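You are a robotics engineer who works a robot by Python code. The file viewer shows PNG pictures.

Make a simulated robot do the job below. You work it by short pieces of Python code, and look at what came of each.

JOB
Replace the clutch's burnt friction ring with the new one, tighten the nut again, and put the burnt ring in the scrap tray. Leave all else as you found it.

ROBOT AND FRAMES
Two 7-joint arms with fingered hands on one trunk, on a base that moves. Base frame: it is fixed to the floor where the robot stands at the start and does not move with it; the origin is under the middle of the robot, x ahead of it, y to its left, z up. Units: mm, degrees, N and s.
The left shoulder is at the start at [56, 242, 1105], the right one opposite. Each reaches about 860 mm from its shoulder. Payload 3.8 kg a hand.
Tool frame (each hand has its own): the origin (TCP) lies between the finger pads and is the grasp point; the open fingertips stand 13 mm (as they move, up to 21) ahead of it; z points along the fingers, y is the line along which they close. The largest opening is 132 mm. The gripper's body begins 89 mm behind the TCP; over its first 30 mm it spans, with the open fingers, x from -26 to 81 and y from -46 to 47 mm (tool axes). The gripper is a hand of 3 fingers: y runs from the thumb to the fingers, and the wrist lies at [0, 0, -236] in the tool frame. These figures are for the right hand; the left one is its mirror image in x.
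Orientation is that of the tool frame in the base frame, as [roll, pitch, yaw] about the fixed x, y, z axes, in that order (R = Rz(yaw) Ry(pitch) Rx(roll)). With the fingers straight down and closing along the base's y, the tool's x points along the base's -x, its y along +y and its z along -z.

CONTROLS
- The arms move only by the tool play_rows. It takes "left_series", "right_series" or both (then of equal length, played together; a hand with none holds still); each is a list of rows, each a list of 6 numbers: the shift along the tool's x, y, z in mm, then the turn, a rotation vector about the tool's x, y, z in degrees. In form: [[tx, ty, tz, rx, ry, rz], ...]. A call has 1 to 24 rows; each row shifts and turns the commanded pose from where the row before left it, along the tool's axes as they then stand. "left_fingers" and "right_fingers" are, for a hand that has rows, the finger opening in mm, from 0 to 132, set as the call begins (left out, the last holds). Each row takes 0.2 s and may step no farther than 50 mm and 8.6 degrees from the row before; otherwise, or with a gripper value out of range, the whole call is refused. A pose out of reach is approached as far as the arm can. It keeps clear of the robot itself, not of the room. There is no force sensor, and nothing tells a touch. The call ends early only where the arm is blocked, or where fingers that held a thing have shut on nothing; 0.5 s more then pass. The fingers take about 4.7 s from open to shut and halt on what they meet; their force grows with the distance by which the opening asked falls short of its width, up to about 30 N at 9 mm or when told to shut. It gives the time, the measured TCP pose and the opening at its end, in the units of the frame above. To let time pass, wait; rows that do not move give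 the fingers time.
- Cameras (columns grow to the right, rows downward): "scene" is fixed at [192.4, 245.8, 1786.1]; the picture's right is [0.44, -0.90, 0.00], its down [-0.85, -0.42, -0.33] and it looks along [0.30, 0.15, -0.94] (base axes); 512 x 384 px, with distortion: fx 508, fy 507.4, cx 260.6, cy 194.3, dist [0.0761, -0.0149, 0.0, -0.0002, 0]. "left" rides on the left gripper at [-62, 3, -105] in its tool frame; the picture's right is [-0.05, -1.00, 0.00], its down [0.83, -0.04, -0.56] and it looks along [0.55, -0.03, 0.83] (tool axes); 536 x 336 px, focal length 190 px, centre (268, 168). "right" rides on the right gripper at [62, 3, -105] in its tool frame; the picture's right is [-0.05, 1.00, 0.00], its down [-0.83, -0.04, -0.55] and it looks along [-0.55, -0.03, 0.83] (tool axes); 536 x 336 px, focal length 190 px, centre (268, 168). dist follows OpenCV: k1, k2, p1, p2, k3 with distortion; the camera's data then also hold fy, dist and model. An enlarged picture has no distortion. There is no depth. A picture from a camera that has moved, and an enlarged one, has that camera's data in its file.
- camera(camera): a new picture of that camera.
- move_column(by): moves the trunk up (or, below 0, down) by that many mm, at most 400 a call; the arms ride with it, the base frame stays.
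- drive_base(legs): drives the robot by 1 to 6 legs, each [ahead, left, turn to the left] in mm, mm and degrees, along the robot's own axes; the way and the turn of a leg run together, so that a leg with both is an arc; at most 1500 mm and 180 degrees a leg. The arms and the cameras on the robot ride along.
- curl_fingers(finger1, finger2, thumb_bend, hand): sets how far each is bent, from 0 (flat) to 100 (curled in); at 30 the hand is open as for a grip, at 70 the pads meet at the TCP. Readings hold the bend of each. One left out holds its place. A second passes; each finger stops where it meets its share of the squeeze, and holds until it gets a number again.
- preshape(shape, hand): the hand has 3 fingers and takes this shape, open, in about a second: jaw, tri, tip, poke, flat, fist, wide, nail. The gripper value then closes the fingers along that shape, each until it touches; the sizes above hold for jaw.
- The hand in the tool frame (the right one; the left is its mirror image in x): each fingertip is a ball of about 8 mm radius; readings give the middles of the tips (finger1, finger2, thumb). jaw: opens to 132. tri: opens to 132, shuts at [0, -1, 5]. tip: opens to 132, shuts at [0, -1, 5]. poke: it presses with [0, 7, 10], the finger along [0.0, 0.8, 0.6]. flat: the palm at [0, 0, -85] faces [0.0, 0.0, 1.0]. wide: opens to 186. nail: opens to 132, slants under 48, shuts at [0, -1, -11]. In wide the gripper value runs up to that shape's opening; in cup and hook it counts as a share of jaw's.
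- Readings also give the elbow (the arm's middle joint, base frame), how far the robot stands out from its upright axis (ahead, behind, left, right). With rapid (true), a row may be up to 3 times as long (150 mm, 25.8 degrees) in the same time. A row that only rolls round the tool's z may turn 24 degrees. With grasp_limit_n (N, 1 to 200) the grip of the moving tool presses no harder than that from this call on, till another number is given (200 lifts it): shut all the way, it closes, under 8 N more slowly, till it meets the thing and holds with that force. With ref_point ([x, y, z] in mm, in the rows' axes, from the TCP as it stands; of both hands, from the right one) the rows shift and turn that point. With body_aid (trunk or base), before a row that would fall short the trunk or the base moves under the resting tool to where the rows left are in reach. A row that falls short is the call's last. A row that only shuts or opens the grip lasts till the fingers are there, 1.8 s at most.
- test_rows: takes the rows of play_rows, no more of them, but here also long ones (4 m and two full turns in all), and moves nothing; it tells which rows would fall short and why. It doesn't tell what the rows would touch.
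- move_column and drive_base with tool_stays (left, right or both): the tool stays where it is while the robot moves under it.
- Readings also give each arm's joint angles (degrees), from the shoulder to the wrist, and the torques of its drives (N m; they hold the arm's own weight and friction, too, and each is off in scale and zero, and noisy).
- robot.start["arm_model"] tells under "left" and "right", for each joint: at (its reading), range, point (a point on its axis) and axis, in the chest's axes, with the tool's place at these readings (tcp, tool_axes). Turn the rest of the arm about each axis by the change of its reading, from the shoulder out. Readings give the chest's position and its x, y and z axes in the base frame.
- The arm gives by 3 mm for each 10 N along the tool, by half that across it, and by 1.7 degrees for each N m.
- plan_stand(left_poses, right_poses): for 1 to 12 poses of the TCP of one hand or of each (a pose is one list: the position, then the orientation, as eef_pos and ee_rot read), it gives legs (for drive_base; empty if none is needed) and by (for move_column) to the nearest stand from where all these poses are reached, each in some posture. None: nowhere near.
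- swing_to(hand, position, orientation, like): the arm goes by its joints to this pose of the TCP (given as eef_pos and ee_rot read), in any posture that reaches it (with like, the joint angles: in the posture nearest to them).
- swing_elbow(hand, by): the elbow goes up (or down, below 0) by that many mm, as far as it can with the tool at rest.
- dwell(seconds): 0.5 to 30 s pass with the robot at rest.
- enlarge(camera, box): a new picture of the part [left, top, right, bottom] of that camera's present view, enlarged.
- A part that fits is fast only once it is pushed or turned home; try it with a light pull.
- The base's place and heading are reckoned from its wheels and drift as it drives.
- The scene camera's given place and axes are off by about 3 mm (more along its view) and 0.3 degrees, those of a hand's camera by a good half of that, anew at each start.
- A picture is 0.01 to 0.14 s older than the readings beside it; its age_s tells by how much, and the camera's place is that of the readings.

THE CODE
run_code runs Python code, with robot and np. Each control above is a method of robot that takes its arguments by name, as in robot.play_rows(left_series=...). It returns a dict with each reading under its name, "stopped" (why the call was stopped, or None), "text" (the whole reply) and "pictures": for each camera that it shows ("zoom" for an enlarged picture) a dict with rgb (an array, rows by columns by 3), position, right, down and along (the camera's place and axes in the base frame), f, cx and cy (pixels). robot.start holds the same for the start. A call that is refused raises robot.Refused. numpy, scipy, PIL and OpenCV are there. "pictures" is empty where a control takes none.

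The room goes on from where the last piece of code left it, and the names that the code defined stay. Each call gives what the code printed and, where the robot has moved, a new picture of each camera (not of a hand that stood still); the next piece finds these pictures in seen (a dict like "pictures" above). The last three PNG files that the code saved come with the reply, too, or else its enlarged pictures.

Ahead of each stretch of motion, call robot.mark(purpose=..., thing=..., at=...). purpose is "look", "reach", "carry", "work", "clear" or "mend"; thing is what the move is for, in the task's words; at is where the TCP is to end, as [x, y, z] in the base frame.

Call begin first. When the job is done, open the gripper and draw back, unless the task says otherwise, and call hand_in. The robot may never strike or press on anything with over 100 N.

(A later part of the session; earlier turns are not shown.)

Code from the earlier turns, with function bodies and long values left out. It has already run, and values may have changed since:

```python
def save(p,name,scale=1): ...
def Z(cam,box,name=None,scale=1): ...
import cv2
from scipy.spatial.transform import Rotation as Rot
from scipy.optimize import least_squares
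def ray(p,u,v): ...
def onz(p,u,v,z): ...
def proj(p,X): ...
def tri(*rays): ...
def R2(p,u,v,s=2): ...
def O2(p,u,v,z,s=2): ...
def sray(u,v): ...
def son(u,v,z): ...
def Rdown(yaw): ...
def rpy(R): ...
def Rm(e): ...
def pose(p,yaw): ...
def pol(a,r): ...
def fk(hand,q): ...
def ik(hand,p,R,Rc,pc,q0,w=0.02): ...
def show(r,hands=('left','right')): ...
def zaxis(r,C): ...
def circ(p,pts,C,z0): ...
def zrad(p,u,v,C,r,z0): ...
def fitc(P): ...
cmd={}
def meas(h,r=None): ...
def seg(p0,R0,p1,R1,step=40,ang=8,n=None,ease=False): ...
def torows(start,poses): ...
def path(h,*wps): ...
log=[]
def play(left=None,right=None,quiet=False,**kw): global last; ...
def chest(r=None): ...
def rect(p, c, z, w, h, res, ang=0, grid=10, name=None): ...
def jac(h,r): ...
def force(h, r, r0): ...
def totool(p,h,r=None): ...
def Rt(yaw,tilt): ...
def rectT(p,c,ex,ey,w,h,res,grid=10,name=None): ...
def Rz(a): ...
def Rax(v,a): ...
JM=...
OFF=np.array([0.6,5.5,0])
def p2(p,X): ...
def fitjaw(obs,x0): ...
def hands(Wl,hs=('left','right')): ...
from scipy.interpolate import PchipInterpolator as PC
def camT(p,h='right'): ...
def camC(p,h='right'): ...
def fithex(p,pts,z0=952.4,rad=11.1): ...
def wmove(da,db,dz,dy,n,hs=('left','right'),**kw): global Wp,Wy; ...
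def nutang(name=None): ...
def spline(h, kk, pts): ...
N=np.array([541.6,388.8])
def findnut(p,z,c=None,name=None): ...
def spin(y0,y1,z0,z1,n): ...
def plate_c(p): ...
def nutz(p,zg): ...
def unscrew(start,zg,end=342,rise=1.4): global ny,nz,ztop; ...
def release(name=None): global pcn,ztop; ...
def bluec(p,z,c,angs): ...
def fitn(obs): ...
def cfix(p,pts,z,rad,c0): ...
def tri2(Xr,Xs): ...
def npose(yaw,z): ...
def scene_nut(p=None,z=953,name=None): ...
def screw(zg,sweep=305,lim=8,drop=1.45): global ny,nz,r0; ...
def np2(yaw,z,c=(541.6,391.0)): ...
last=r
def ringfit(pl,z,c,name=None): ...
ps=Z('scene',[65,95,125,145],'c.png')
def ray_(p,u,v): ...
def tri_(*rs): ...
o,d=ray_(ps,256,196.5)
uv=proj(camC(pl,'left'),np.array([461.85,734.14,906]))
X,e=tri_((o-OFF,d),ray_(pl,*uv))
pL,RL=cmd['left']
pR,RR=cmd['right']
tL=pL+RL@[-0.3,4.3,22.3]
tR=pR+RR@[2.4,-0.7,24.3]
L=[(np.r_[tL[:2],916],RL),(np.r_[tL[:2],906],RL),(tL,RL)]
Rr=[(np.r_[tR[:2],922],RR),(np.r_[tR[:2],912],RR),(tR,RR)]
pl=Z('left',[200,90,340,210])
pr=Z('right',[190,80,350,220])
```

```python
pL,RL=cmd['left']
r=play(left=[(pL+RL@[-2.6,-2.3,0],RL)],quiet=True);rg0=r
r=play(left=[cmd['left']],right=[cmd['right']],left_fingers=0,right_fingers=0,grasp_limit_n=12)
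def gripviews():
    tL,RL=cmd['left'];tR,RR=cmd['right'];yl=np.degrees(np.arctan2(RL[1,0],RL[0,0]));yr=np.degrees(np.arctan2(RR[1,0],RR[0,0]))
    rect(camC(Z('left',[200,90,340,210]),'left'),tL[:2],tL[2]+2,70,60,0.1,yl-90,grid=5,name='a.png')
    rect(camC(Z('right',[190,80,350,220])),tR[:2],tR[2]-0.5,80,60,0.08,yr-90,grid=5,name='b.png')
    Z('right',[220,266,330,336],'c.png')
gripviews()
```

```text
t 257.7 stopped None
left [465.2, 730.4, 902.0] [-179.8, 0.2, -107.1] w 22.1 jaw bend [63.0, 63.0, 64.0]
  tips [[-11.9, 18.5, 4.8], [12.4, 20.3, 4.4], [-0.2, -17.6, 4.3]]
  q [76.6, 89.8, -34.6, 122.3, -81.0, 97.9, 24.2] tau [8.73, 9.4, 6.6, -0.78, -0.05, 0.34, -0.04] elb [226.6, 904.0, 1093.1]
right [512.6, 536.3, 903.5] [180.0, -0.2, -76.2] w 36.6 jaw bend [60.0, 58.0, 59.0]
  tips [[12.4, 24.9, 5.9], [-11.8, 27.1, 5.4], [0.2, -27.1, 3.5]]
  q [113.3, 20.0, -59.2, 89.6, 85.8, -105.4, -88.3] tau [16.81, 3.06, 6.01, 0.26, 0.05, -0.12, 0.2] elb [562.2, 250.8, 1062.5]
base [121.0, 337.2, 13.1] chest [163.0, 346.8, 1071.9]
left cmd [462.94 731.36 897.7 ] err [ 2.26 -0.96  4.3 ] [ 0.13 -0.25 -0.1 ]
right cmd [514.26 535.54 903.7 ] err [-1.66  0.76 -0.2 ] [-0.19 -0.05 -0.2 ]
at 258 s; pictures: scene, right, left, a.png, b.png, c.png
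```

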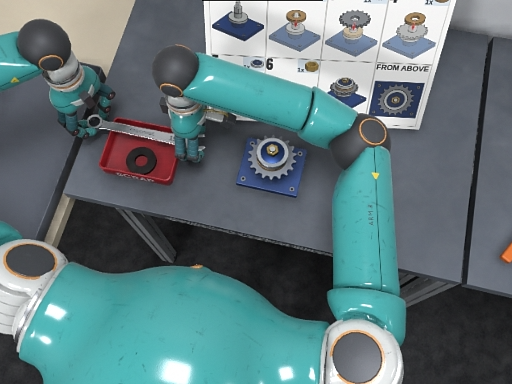

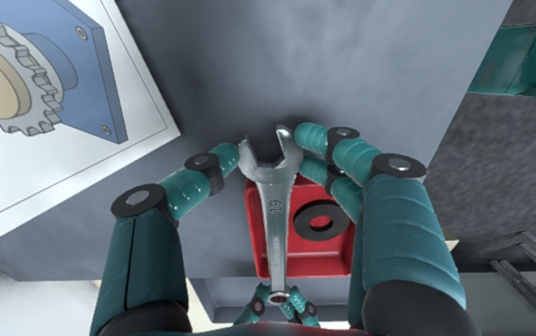

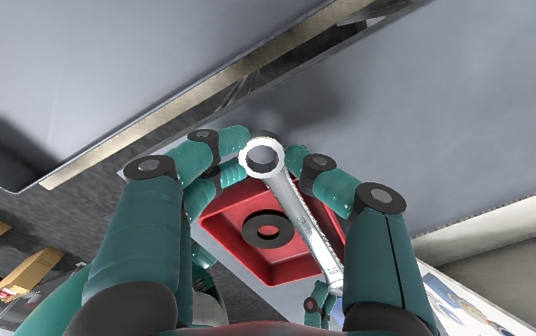

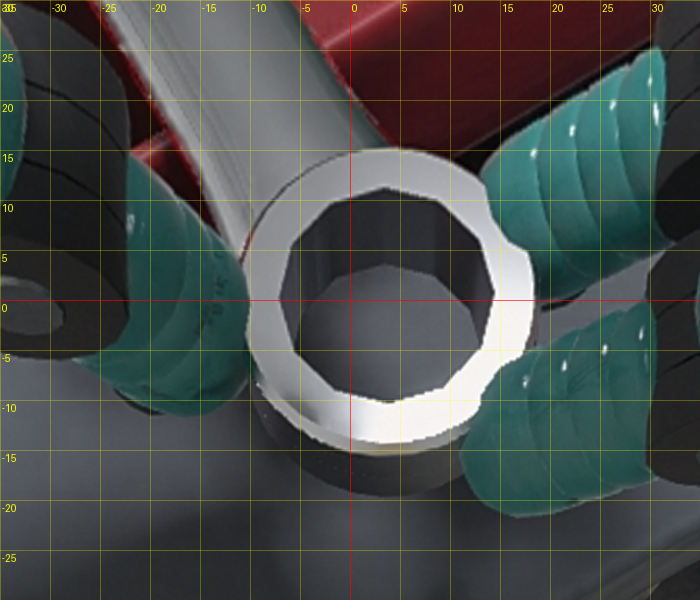

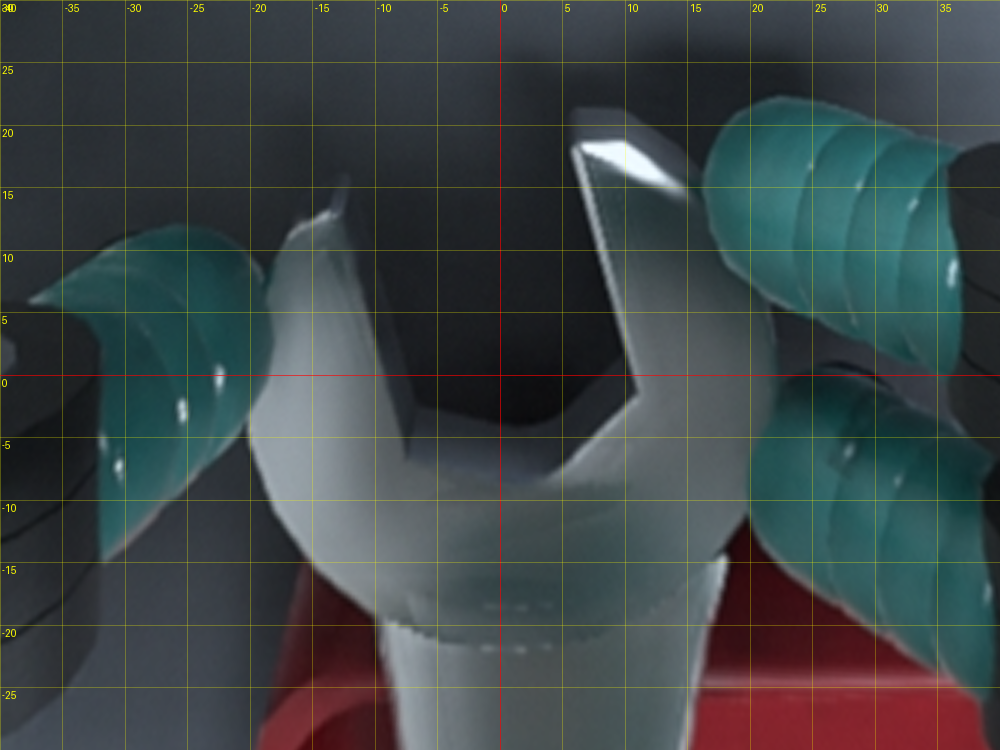

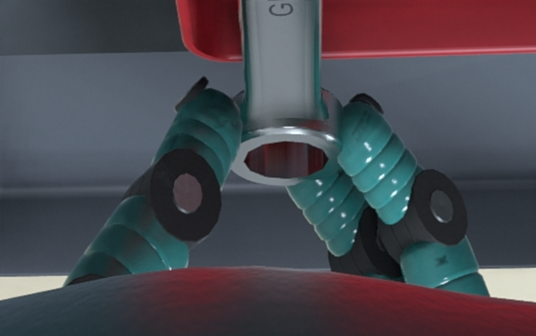

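```python
Wy=118.7;Wp=cmd['right'][0]+cmd['right'][1]@[2.5,0.05,0]
rel={h:(Rz(-Wy)@(cmd[h][0]-Wp),Rz(-Wy)@cmd[h][1]) for h in cmd}
A=154.3;pre=np.r_[N+pol(A,28),955.0]
v=PC([0,3,8,11],np.array([np.r_[Wp,Wy],np.r_[Wp[:2]+[-1,-8],945,Wy+2],np.r_[N+pol(135,58),962,148],np.r_[pre,A]]))(np.arange(1,12))
H=hands([(q[:3],q[3]) for q in v])
t=robot.test_rows(**{h+'_series':torows(cmd[h],H[h]) for h in H});print(t['text'])
if t['text'].startswith('every'):
    robot.mark(purpose='carry',thing='wrench',at=[float(x) for x in H['right'][-1][0]])
    r=play(**H);Wp,Wy=pre.copy(),A
    pr=Z('right',[190,70,350,195]);print(findnut(camC(pr),952.0))
    rect(camC(pr),N+pol(A,12),952.0,70,50,0.06,A,grid=5,name='a.png')
    ps=Z('scene',[225,125,310,190],'b.png')
```

```text
left hand would fall short: row 8, 9, 10 (row 8: joint 4, 6 at its end (1 is at the shoulder); short by 20.0 mm and 3.0 degrees; another posture of the arm reaches the last pose; with body_aid the robot looks for a place from which the rows are in reach)
left fingertips at the last pose, as now bent (base frame): [[339.0, 538.0, 946.0], [346.0, 515.0, 946.0], [378.0, 538.0, 947.0]]
right fingertips at the last pose, as now bent (base frame): [[505.0, 375.0, 949.0], [485.0, 389.0, 948.0], [530.0, 423.0, 950.0]]
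at 258 s; pictures: scene
```

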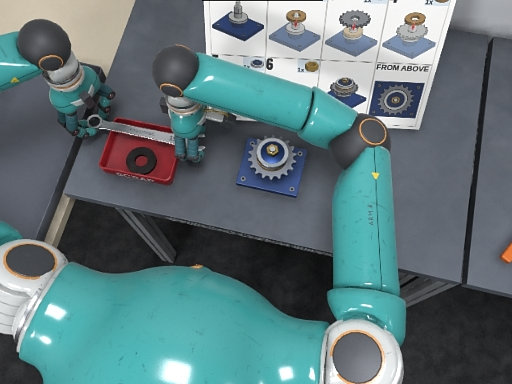

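```python
for out in (28,24,0):
    p,R=hands([(np.r_[N+pol(A,out),955],A)])['left'][0]
    q,e,el=ik('left',p,R,*chest(),np.array([100,70,-60,140,-76,100,100.]));print(out,p.round(),q.round(),e,el.round())
pre=np.r_[N+pol(A,25),955.0]
v=PC([0,3,7,11],np.array([np.r_[Wp,Wy],np.r_[Wp[:2]+[2,-10],942,Wy+2],np.r_[521,452,960,136],np.r_[pre,A]]))(np.arange(1,12))
H=hands([(q[:3],q[3]) for q in v]);print(v.round(1))
t=robot.test_rows(**{h+'_series':torows(cmd[h],H[h]) for h in H});print(t['text'])
```

```text
28 [359. 532. 949.] [ 98.  52. -32. 144. -64. 115. 122.] 7.99589905301235 [ 403.  793. 1051.]
24 [362. 530. 949.] [ 98.  52. -32. 144. -65. 115. 122.] 5.114725083302126 [ 404.  792. 1050.]
0 [384. 520. 949.] [112.  62. -52. 142. -67.  99. 113.] 0.0019064085076205982 [ 381.  813. 1128.]
[[515.4 531.7 919.4 119. ]
 [516.1 528.1 932.7 119.7]
 [516.8 523.1 942.  120.7]
 [517.9 511.8 948.6 122.9]
 [519.3 492.4 954.4 126.8]
 [520.5 470.6 958.5 131.5]
 [521.  452.  960.  136. ]
 [520.9 437.4 959.9 140.3]
 [520.7 423.7 959.4 144.8]
 [520.1 411.  957.9 149.4]
 [519.1 399.6 955.  154.3]]
left hand would fall short: row 11 (row 11: joint 4, 6 at its end (1 is at the shoulder); short by 16.0 mm and 2.0 degrees; another posture of the arm reaches the last pose; with body_aid the robot looks for a place from which the rows are in reach)
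left fingertips at the last pose, as now bent (base frame): [[342.0, 537.0, 946.0], [348.0, 514.0, 946.0], [380.0, 537.0, 947.0]]
right fingertips at the last pose, as now bent (base frame): [[508.0, 374.0, 949.0], [488.0, 387.0, 948.0], [533.0, 421.0, 950.0]]
at 258 s; pictures: scene
```

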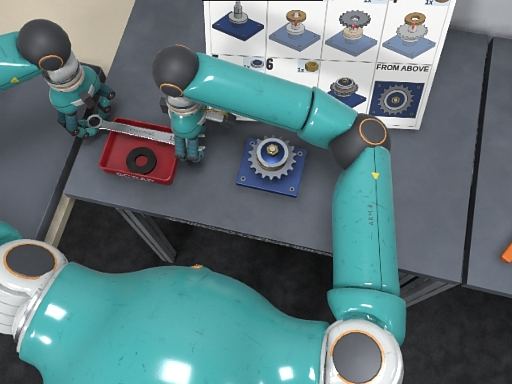

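```python
robot.mark(purpose='carry',thing='wrench',at=[517,402,955])
r=wmove(0,0,56,0,4)
def drive(legs,**kw):
    global last,Wp,Wy
    b0=np.array(last['robot x, y, heading']);r=robot.drive_base(legs=legs,**kw);last=r;log.append(r);b1=np.array(r['robot x, y, heading'])
    R=Rz(b1[2]-b0[2]);T=lambda p:R@(p-np.r_[b0[:2],0])+np.r_[b1[:2],0]
    if 'tool_stays' not in kw:
        for h in cmd: cmd[h]=(T(cmd[h][0]),R@cmd[h][1])
        Wp=T(Wp);Wy+=b1[2]-b0[2]
    print(b0,b1,r['stopped'],{h:(meas(h)[0]-cmd[h][0]) for h in cmd});return r
if 20<r['left_width']<24 and 35<r['right_width']<38:
    r=drive([[-40,0,0]]);print(Wp,Wy,r['left_width'],r['right_width'])
gripviews()
```

```text
t 259.0 stopped None
left [464.0, 730.4, 958.2] [-179.8, 0.2, -107.1] w 22.0 jaw bend [63.0, 63.0, 64.0]
  tips [[-11.9, 18.5, 4.8], [12.4, 20.3, 4.4], [-0.2, -17.6, 4.3]]
  q [83.8, 89.3, -32.3, 119.4, -75.5, 105.4, 24.9] tau [9.73, 7.51, 6.39, -1.27, 0.3, -0.47, -0.05] elb [232.9, 899.5, 1106.5]
right [513.5, 535.0, 959.5] [180.0, -0.2, -76.2] w 36.0 jaw bend [60.0, 58.0, 59.0]
  tips [[12.6, 24.0, 5.7], [-11.9, 27.6, 5.3], [0.0, -26.3, 4.9]]
  q [125.2, 24.1, -65.1, 86.9, 98.3, -101.0, -89.2] tau [16.06, 2.6, 6.35, -1.52, -0.18, 0.75, 0.17] elb [558.4, 244.0, 1136.5]
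base [121.0, 337.2, 13.1] chest [162.5, 346.3, 1072.5]
left cmd [462.94 731.36 953.7 ] err [ 1.06 -0.96  4.5 ] [ 0.13 -0.25 -0.1 ]
right cmd [514.26 535.54 959.7 ] err [-0.76 -0.54 -0.2 ] [-0.19 -0.05 -0.2 ]
[121.  337.2  13.1] [ 85.5 329.4  13. ] None {'left': array([-3.42, -0.26,  4.3 ]), 'right': array([-7.01, -0.85,  0.1 ])}
[479.66 524.62 959.7 ] 118.60000000000001 22.0 36.0
at 260 s; pictures: scene, right, left, a.png, b.png, c.png
```

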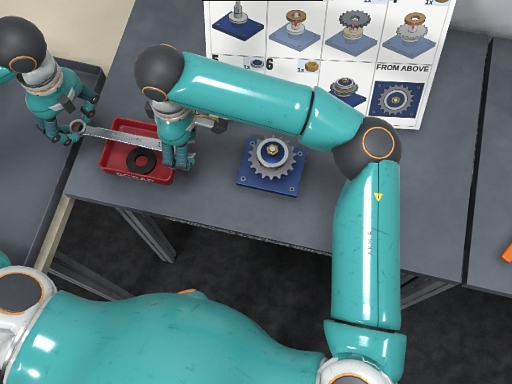

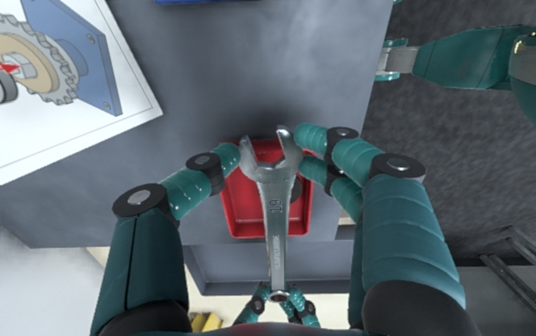

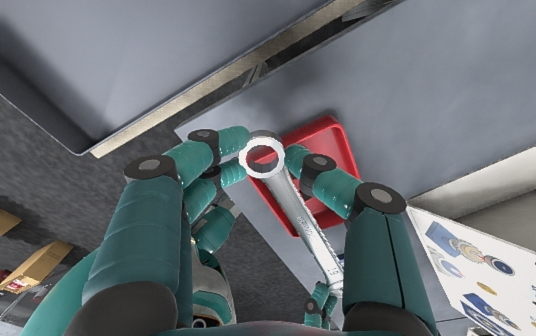

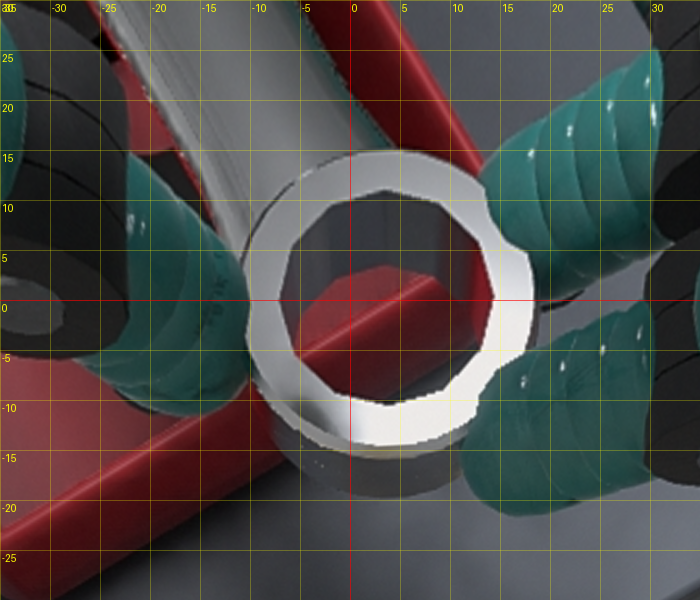

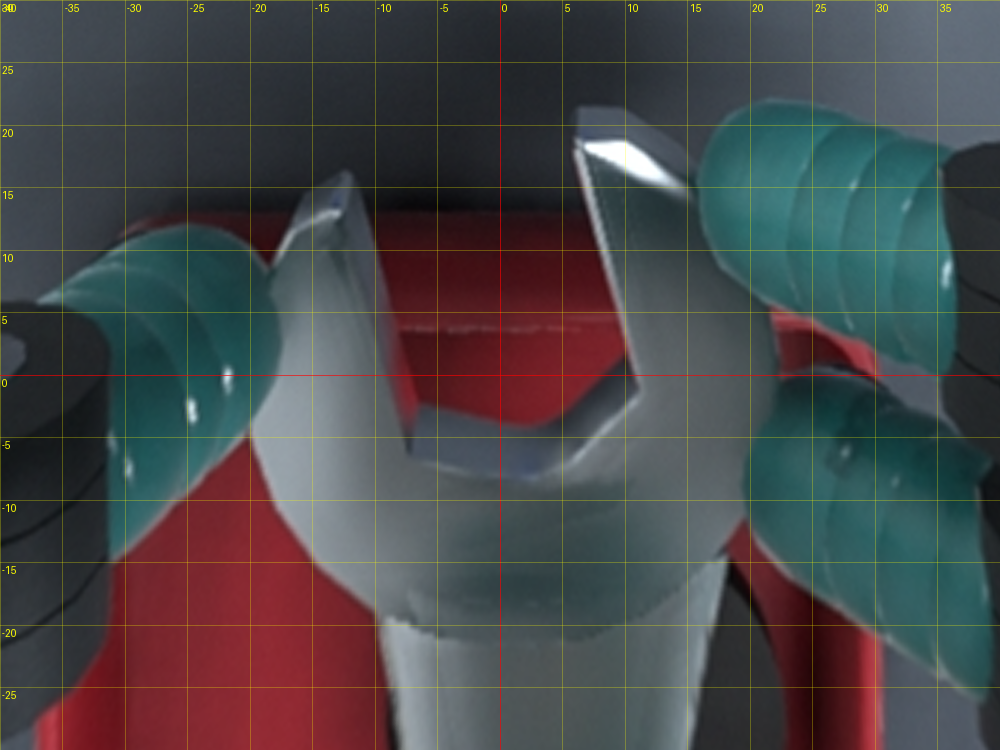

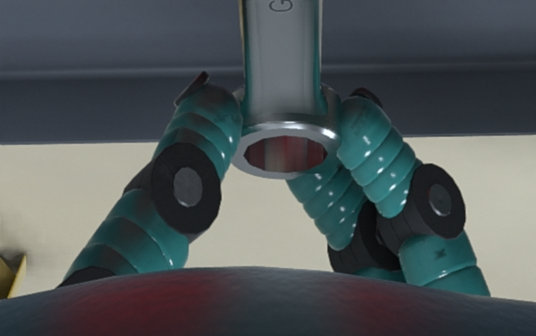

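```python
dd=np.array([-5.0,0,0])
for h in cmd: cmd[h]=(cmd[h][0]+dd,cmd[h][1])
Wp=Wp+dd
pre=np.r_[N+pol(A,32),955.0]
v=PC([0,4,8],np.array([np.r_[Wp,Wy],np.r_[494,458,960,136.5],np.r_[pre,A]]))(np.arange(1,9))
H=hands([(q[:3],q[3]) for q in v])
t=robot.test_rows(**{h+'_series':torows(cmd[h],H[h]) for h in H});print(t['text'])
if t['text'].startswith('every'):
    robot.mark(purpose='carry',thing='wrench',at=[float(x) for x in H['right'][-1][0]])
    r=play(**H);Wp,Wy=pre.copy(),A
    pr=Z('right',[190,70,350,195]);print(findnut(camC(pr),952.0))
    rect(camC(pr),N+pol(A,12),952.0,70,50,0.06,A,grid=5,name='a.png')
    ps=Z('scene',[225,125,310,190],'b.png')
```

```text
every row is in reach
left fingertips at the last pose, as now bent (base frame): [[336.0, 537.0, 947.0], [343.0, 514.0, 947.0], [375.0, 538.0, 948.0]]
right fingertips at the last pose, as now bent (base frame): [[503.0, 377.0, 951.0], [483.0, 389.0, 951.0], [527.0, 423.0, 952.0]]
t 262.3 stopped None
left [356.9, 532.1, 951.4] [-179.5, 0.5, -71.2] w 21.5 jaw bend [63.0, 63.0, 64.0]
  tips [[-11.9, 18.5, 4.8], [12.4, 20.3, 4.4], [-0.2, -17.6, 4.3]]
  q [107.6, 65.0, -47.2, 140.0, -68.0, 102.7, 108.6] tau [11.4, 3.74, 5.8, -2.41, -0.38, -0.54, -0.04] elb [326.9, 818.8, 1115.2]
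right [510.1, 402.2, 956.9] [179.5, -0.1, -40.2] w 36.0 jaw bend [60.0, 58.0, 59.0]
  tips [[12.6, 24.0, 5.7], [-11.9, 27.6, 5.3], [0.0, -26.3, 4.9]]
  q [118.4, 45.5, -62.7, 106.1, 101.4, -101.5, -128.0] tau [15.3, 2.39, 6.6, -1.71, 0.48, 0.56, 0.24] elb [540.8, 111.5, 1130.7]
base [85.4, 329.4, 13.0] chest [123.8, 337.6, 1072.2]
left cmd [355.17 533.68 949.  ] err [ 1.73 -1.58  2.4 ] [ 0.63 -0.31  0.2 ]
right cmd [510.89 404.34 955.  ] err [-0.79 -2.14  1.9 ] [-0.45  0.25  0.2 ]
{'c': array([540.9 , 390.13]), 'ang': np.float64(34.2), 'af': np.float64(18.45), 'inl': np.float64(1.0)}
at 262 s; pictures: scene, right, left, a.png, b.png
```

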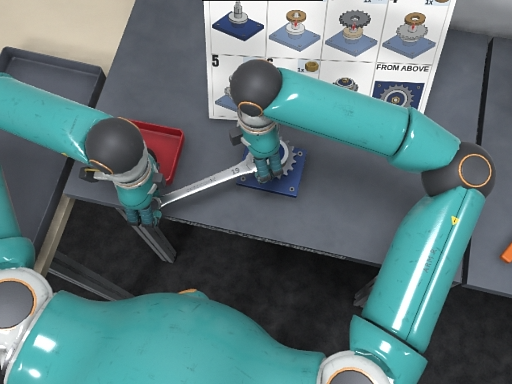

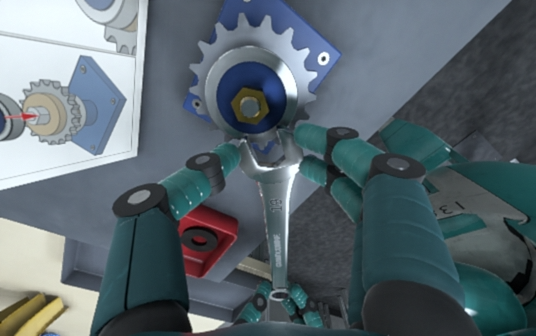

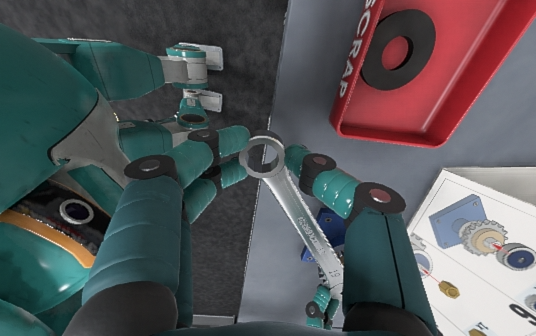

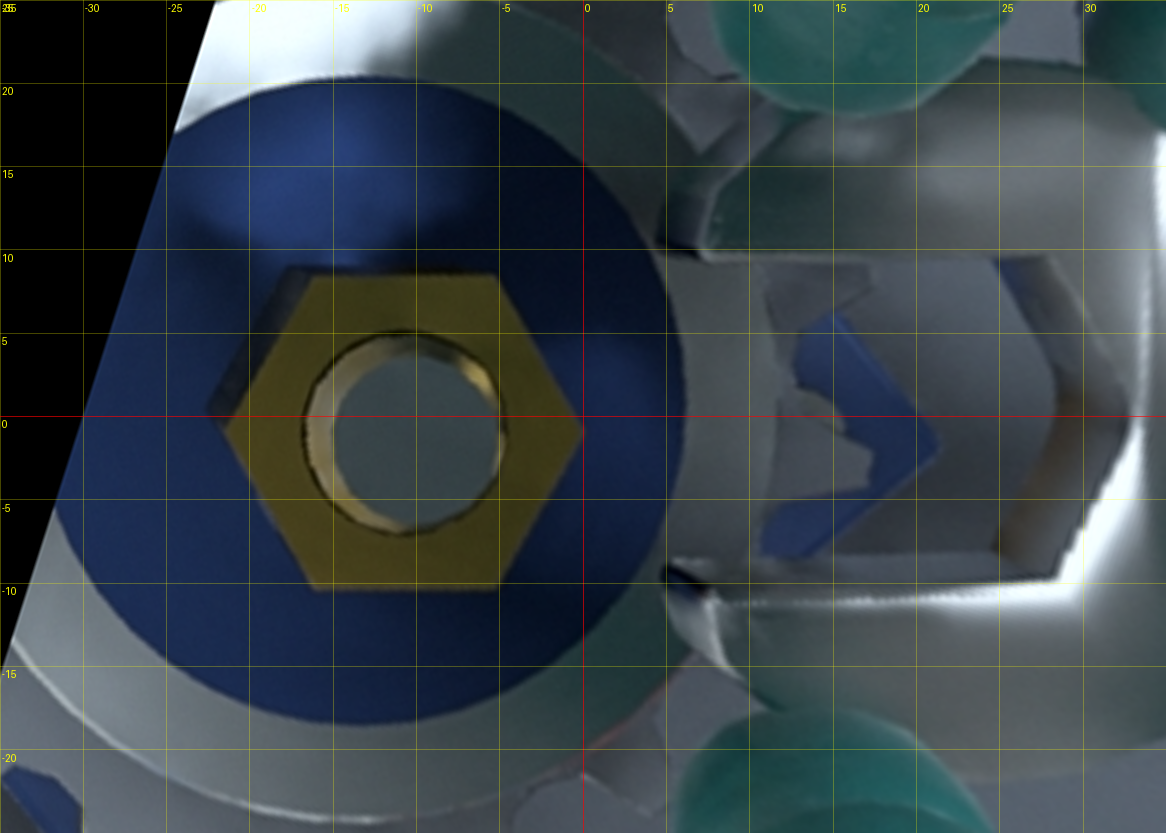

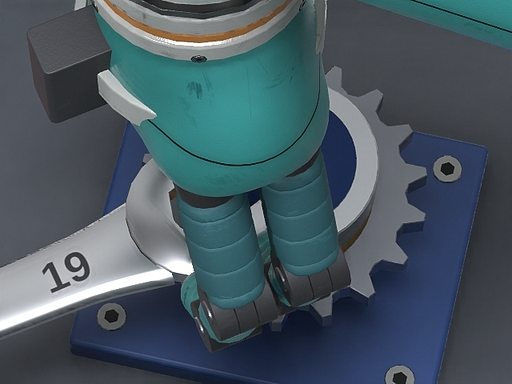

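```python
robot.mark(purpose='carry',thing='wrench',at=[538,392,952])
r=wmove(-7.5,-1.4,-3.4,-0.6,2);re0=r
pr=Z('right',[190,70,350,195]);d=findnut(camC(pr),949.2);print(d,Rz(-Wy)@(np.r_[d['c'],0]-Wp))
rect(camC(pr),Wp[:2]-pol(Wy,10),949.2,70,50,0.06,Wy,grid=5,name='a.png')
```

```text
t 263.0 stopped None
left [365.7, 532.2, 950.0] [-179.7, 0.1, -72.1] w 21.5 jaw bend [63.0, 63.0, 64.0]
  tips [[-11.9, 18.5, 4.8], [12.4, 20.3, 4.4], [-0.2, -17.6, 4.3]]
  q [106.7, 64.8, -47.4, 138.8, -69.3, 102.7, 106.3] tau [11.67, 2.86, 5.56, -2.26, -0.24, -0.15, -0.05] elb [328.5, 818.4, 1108.8]
right [518.3, 401.3, 951.4] [179.8, -0.3, -40.8] w 36.0 jaw bend [60.0, 58.0, 59.0]
  tips [[12.6, 24.0, 5.7], [-11.9, 27.6, 5.3], [0.0, -26.3, 4.9]]
  q [117.8, 45.8, -62.9, 105.6, 100.5, -101.3, -128.6] tau [15.46, 2.96, 6.0, -0.69, 0.13, 0.62, 0.28] elb [543.6, 111.7, 1128.5]
base [85.4, 329.4, 13.0] chest [124.0, 337.6, 1072.2]
left cmd [363.92 533.33 945.6 ] err [ 1.78 -1.13  4.4 ] [ 0.19 -0.25 -0.1 ]
right cmd [518.28 402.36 951.6 ] err [ 0.02 -1.06 -0.2 ] [-0.35 -0.1   0.2 ]
{'c': array([541.98, 388.93]), 'ang': np.float64(33.6), 'af': np.float64(19.02), 'inl': np.float64(1.0)} [ -24.8     0.86 -951.6 ]
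at 263 s; pictures: scene, right, left, a.png
```

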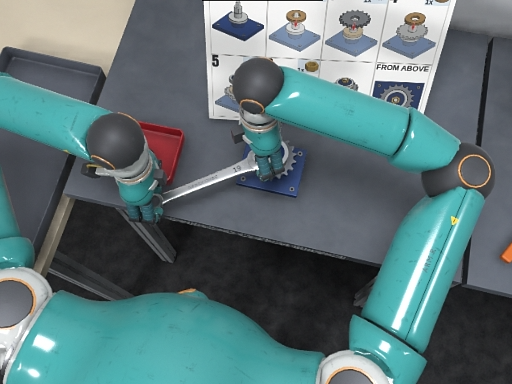

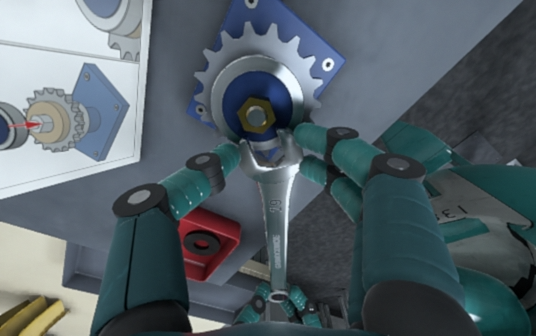

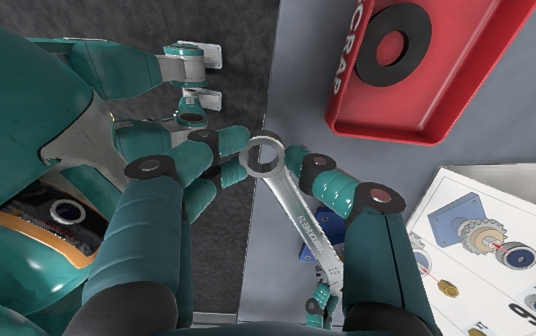

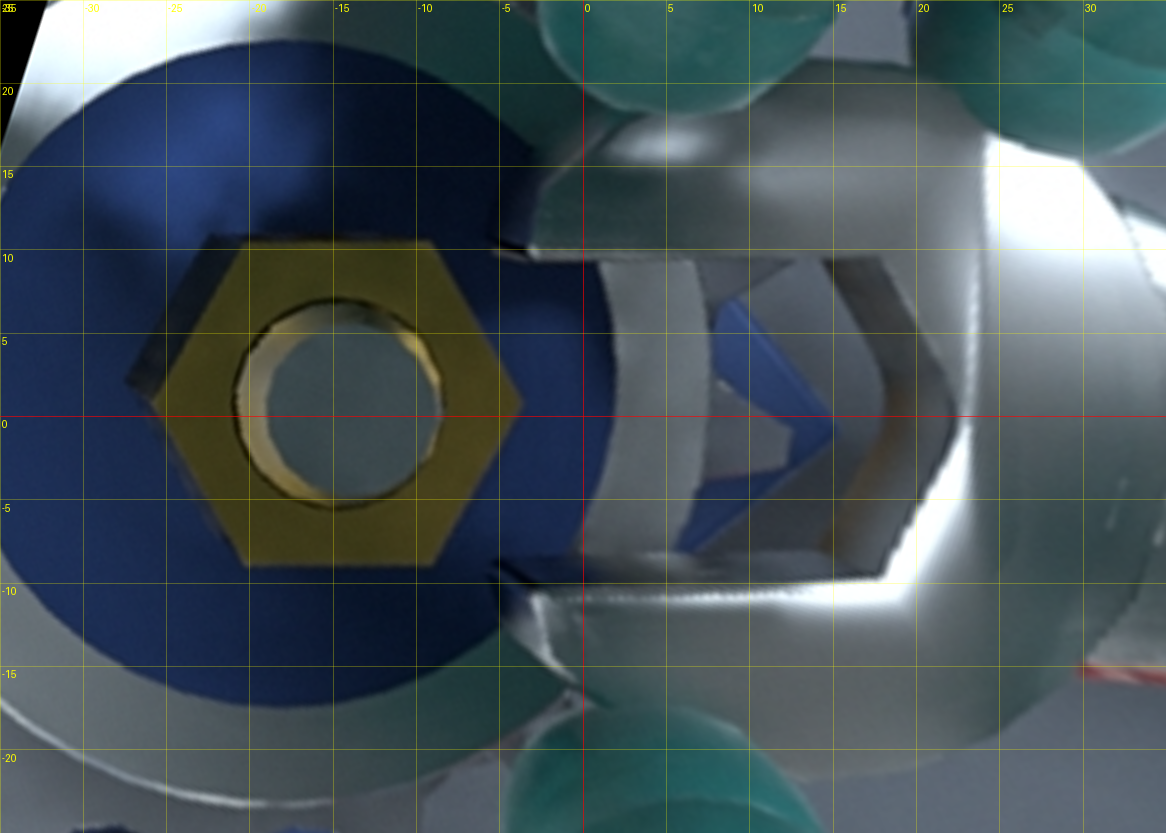

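```python
H=hands([(Wp+Rz(Wy)@[-a,0.8,0],Wy) for a in (5,10,15,20,24.6)]);Wp=Wp+Rz(Wy)@[-24.6,0.8,0]
r=play(**H);print(force('right',r,re0),force('left',r,re0))
pr=Z('right',[190,80,350,205]);d=findnut(camC(pr),949.5);print(d,Rz(-Wy)@(np.r_[d['c'],0]-Wp))
rect(camC(pr),Wp[:2],949.5,70,50,0.06,Wy,grid=5,name='a.png')
```

```text
t 264.5 stopped None
left [383.0, 523.1, 947.8] [-179.8, 0.8, -72.6] w 19.9 jaw bend [57.0, 67.0, 67.0]
  tips [[-12.1, 28.8, 6.6], [12.4, 14.5, 3.9], [-0.4, -9.9, 0.4]]
  q [110.1, 63.0, -53.3, 134.8, -71.2, 101.0, 103.8] tau [14.67, 1.82, 7.91, -5.25, -2.75, -2.65, 0.16] elb [337.3, 810.2, 1123.1]
right [535.5, 389.8, 953.1] [179.7, -0.2, -40.8] w 31.6 jaw bend [67.0, 57.0, 61.0]
  tips [[11.8, 15.0, 3.2], [-12.4, 30.1, 6.6], [-0.1, -19.0, 2.2]]
  q [116.6, 47.8, -62.8, 103.7, 100.0, -101.6, -132.8] tau [15.07, 3.53, 5.3, -2.62, -1.29, 0.68, 0.21] elb [542.9, 94.9, 1126.6]
base [85.3, 329.3, 13.0] chest [120.0, 338.8, 1073.8]
left cmd [385.62 521.71 945.6 ] err [-2.62  1.39  2.2 ] [ 0.82  0.05 -0.6 ]
right cmd [539.98 390.75 951.6 ] err [-4.48 -0.95  1.5 ] [-0.36  0.05  0.2 ]
[ 6.13  1.09 -2.38] [11.46 -9.76  1.96]
{'c': array([545.11, 389.29]), 'ang': np.float64(52.1), 'af': np.float64(19.1), 'inl': np.float64(0.9)} [  -2.85   -1.65 -951.6 ]
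at 264 s; pictures: scene, right, left, a.png
```

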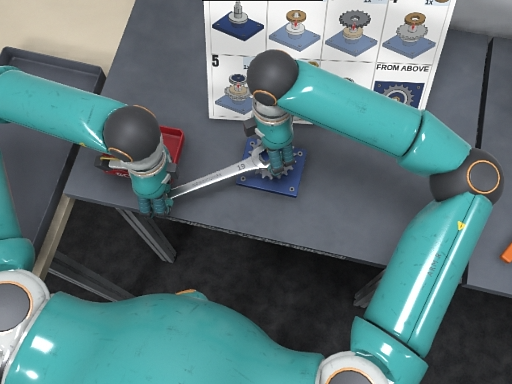

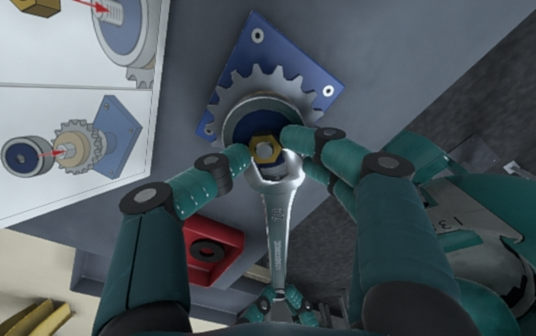

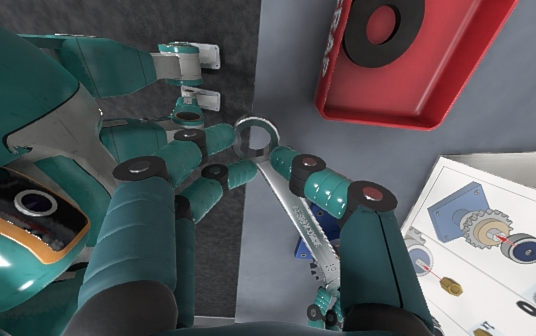

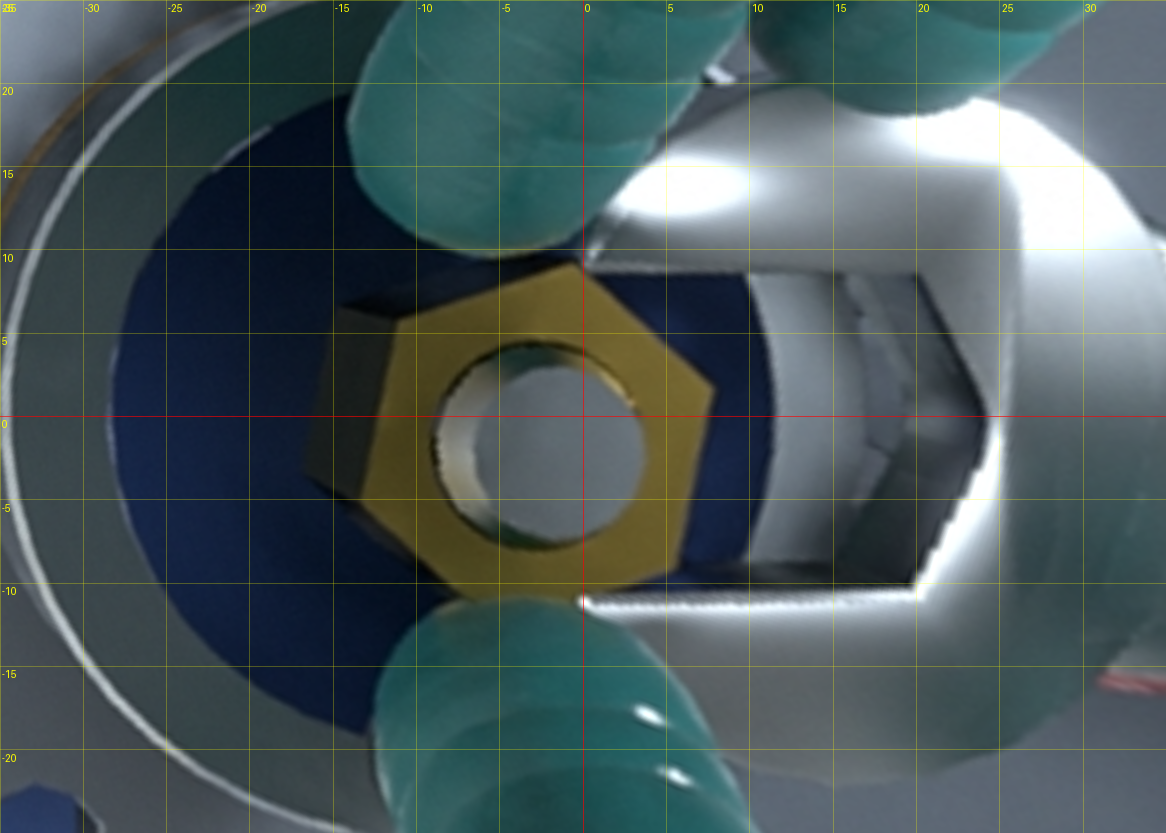

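```python
gripviews()
```

```text
at 264 s; pictures: a.png, b.png, c.png
```

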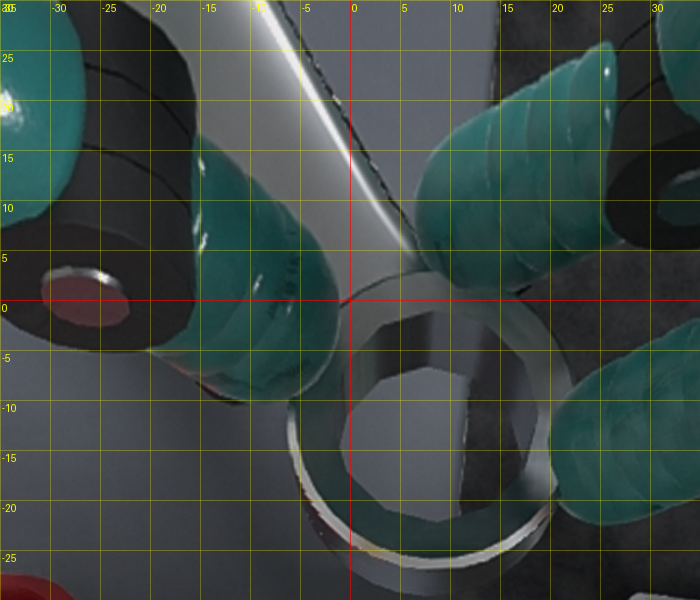

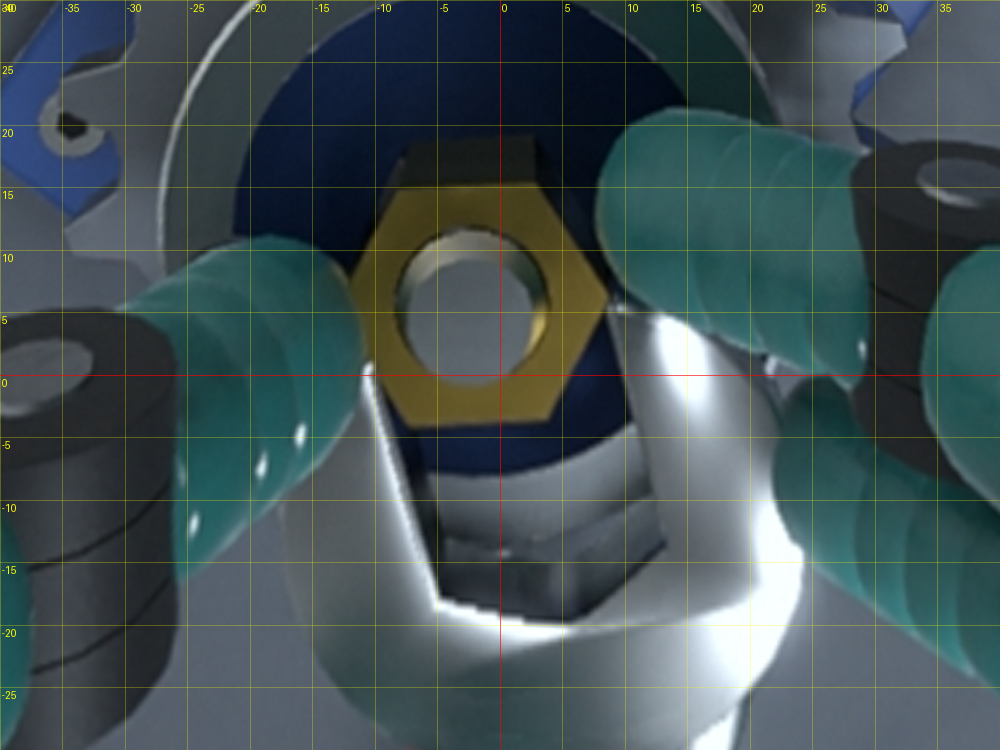

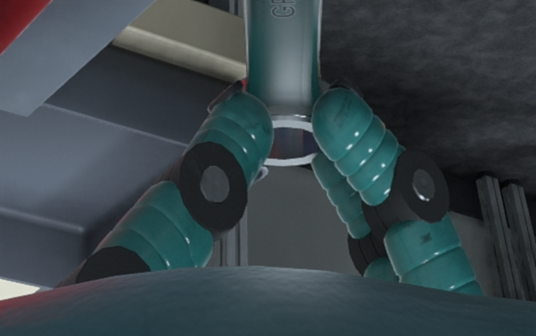

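```python
Z('scene',[125,165,205,225],'a.png',2);Z('scene',[235,135,305,188],'b.png',2);Z('left',[200,100,330,200],'c.png',2)
```

```text
at 264 s; pictures: a.png, b.png, c.png
```

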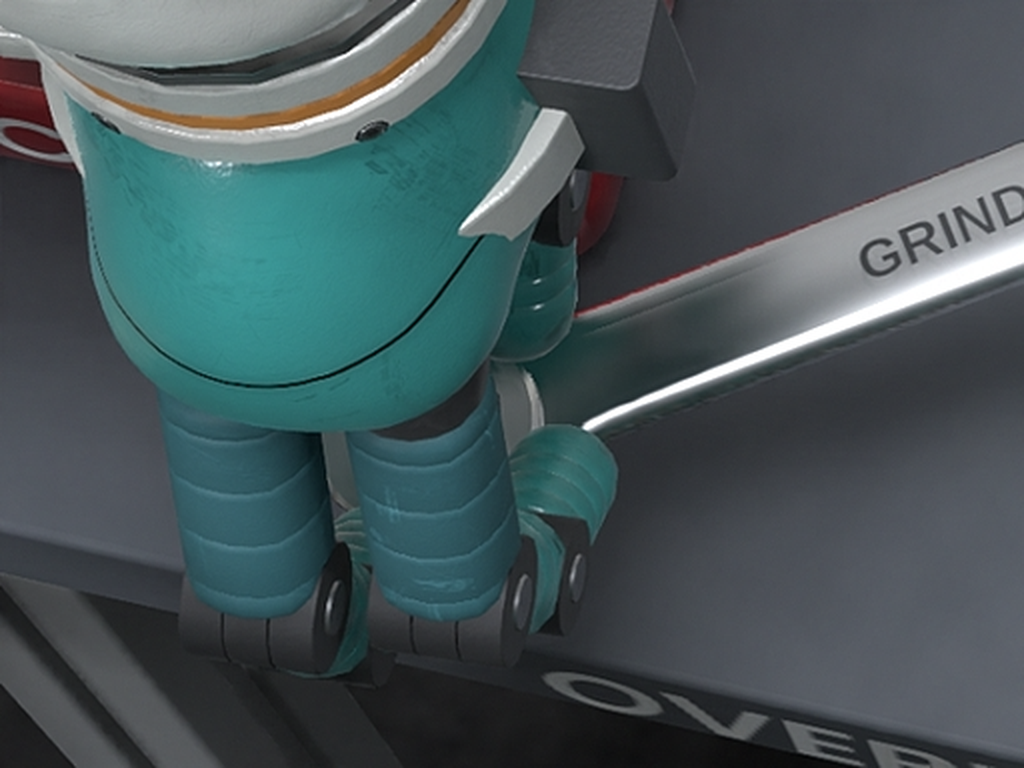

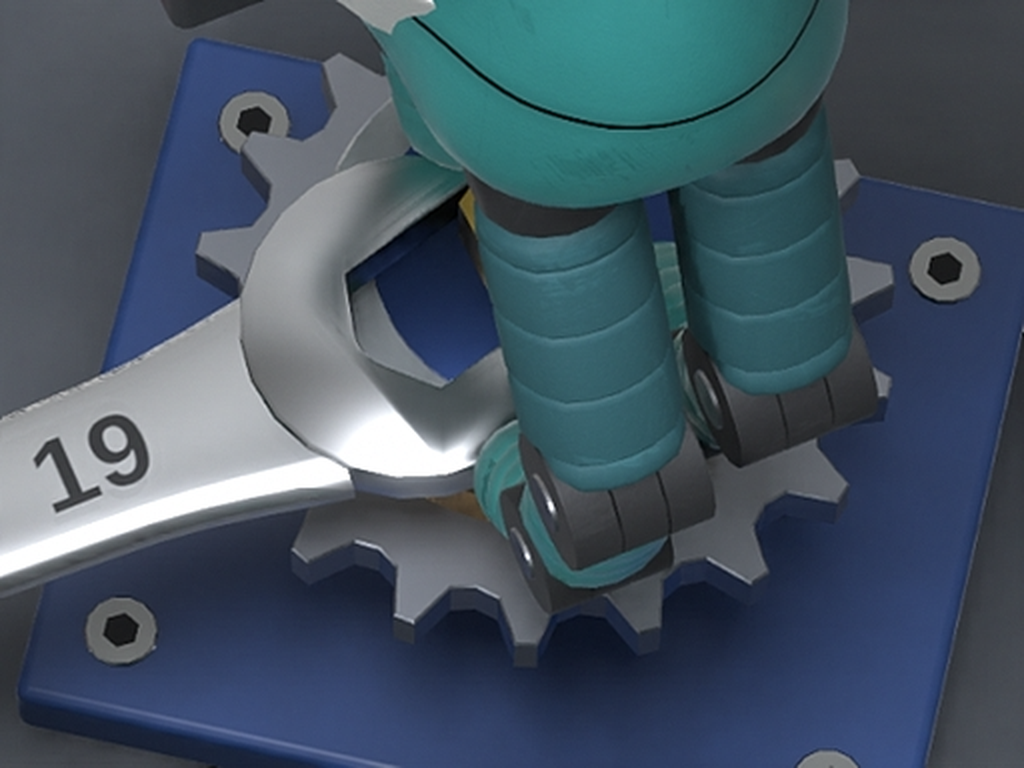

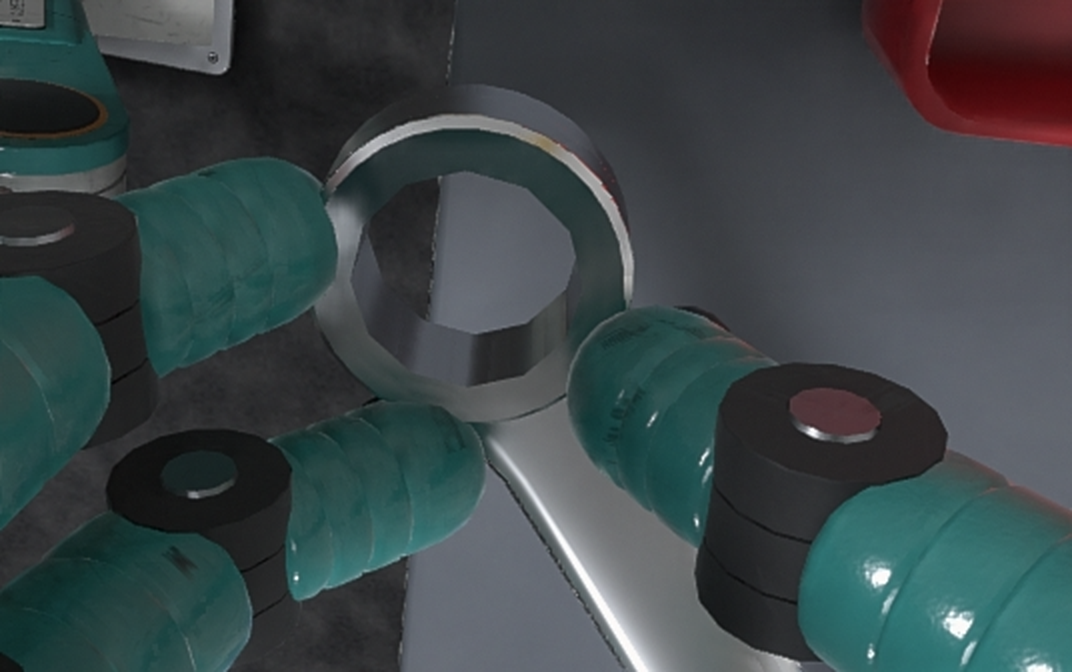

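```python
N=np.array([542.,389.])
pL,RL=cmd['left'];pa=pL+[-4.4,2.5,0]
def about(pose,c,R): return (np.array(c)+R@(pose[0]-np.array(c)),R@pose[1])
u=np.r_[pol(Wy,1),0]
L=[(pa,RL),(pa,RL),(pa+2*u,RL),(pa+5*u,RL)]
L+=[about(L[3],np.r_[N,0],Rz(-a)) for a in (3,9,16,23,28)]
Wy2=Wy-28;piv=np.r_[N+pol(Wy2,26.6),934.]
Rp=lambda a:Rot.from_rotvec(np.r_[pol(Wy2+90,1),0]*np.radians(a)).as_matrix()
L2=[about(L[-1],piv,Rp(a)) for a in (4,9,13,15.5)]
print([x[0].round(1) for x in L+L2])
pR,RR=cmd['right'];pr_=pR+[-3.5,0,0]
Rr=[(pr_,RR),(pr_,RR),(pr_+[0,0,8],RR),(pr_+[0,0,22],RR),(pr_+[0,0,32],RR)]
print(robot.test_rows(left_series=torows(cmd['left'],L+L2))['text'])
```

```text
[array([381.2, 524.2, 945.6]), array([381.2, 524.2, 945.6]), array([379.4, 525.1, 945.6]), array([376.7, 526.4, 945.6]), array([384.2, 534.9, 945.6]), array([400.3, 550.6, 945.6]), array([421. , 566.7, 945.6]), array([443.6, 580.1, 945.6]), array([460.6, 587.9, 945.6]), array([460.4, 588.2, 932.8]), array([460.8, 587.6, 916.9]), array([461.8, 586.3, 904.3]), array([462.7, 585.1, 896.4])]
every row is in reach
left fingertips at the last pose, as now bent (base frame): [[441.0, 598.0, 885.0], [450.0, 573.0, 895.0], [476.0, 582.0, 901.0]]
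at 264 s; pictures: scene
```

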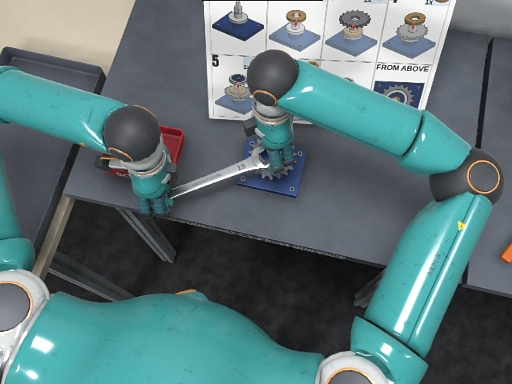

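```python
robot.mark(purpose='mend',thing='wrench',at=[463,585,897])
r=play(left=L,right=Rr,right_fingers=54)
def lview(name='a.png'):
    p=camT(Z('left',[190,90,340,210]),'left')
    F=np.diag([1,-1,-1.]);p={**p,**{k:F@p[k] for k in ('position','right','down','along')}}
    rect(p,(0,0),2,70,60,0.1,-90,grid=5,name=name)
lview();Z('scene',[140,120,310,200],'b.png',2);pr=Z('right',[190,80,350,205]);d=findnut(camC(pr),949.5);print(d)
rect(camC(pr),N+pol(Wy2,15),947,90,70,0.09,Wy2,grid=5,name='c.png')
```

```text
t 266.8 stopped None
left [462.5, 587.1, 949.0] [-179.8, -0.1, -99.8] w 19.6 jaw bend [61.0, 69.0, 66.0]
  tips [[-12.0, 23.2, 5.3], [12.2, 11.8, 4.1], [0.1, -12.5, 1.6]]
  q [106.8, 69.8, -54.5, 119.9, -76.6, 101.9, 53.9] tau [13.63, 3.85, 6.82, -0.61, 0.07, -0.53, -0.01] elb [307.2, 836.6, 1113.9]
right [535.6, 389.3, 983.9] [179.8, -0.2, -40.9] w 53.7 jaw bend [54.0, 54.0, 54.0]
  tips [[11.3, 34.5, 5.8], [-13.0, 35.1, 4.6], [-0.3, -36.3, 4.2]]
  q [122.9, 49.2, -65.2, 102.1, 104.9, -101.3, -133.3] tau [15.51, 2.41, 6.07, -2.16, -0.01, 0.1, 0.2] elb [536.4, 96.7, 1155.7]
base [85.4, 329.4, 13.0] chest [123.3, 337.3, 1072.3]
left cmd [460.6  587.93 945.6 ] err [ 1.9  -0.83  3.4 ] [-0.13 -0.18  0.2 ]
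right cmd [536.48 390.75 983.6 ] err [-0.88 -1.45  0.3 ] [-0.28 -0.02  0.1 ]
{'c': array([540.95, 390.47]), 'ang': np.float64(52.0), 'af': np.float64(19.55), 'inl': np.float64(0.93)}
at 267 s; pictures: scene, right, left, a.png, b.png, c.png
```

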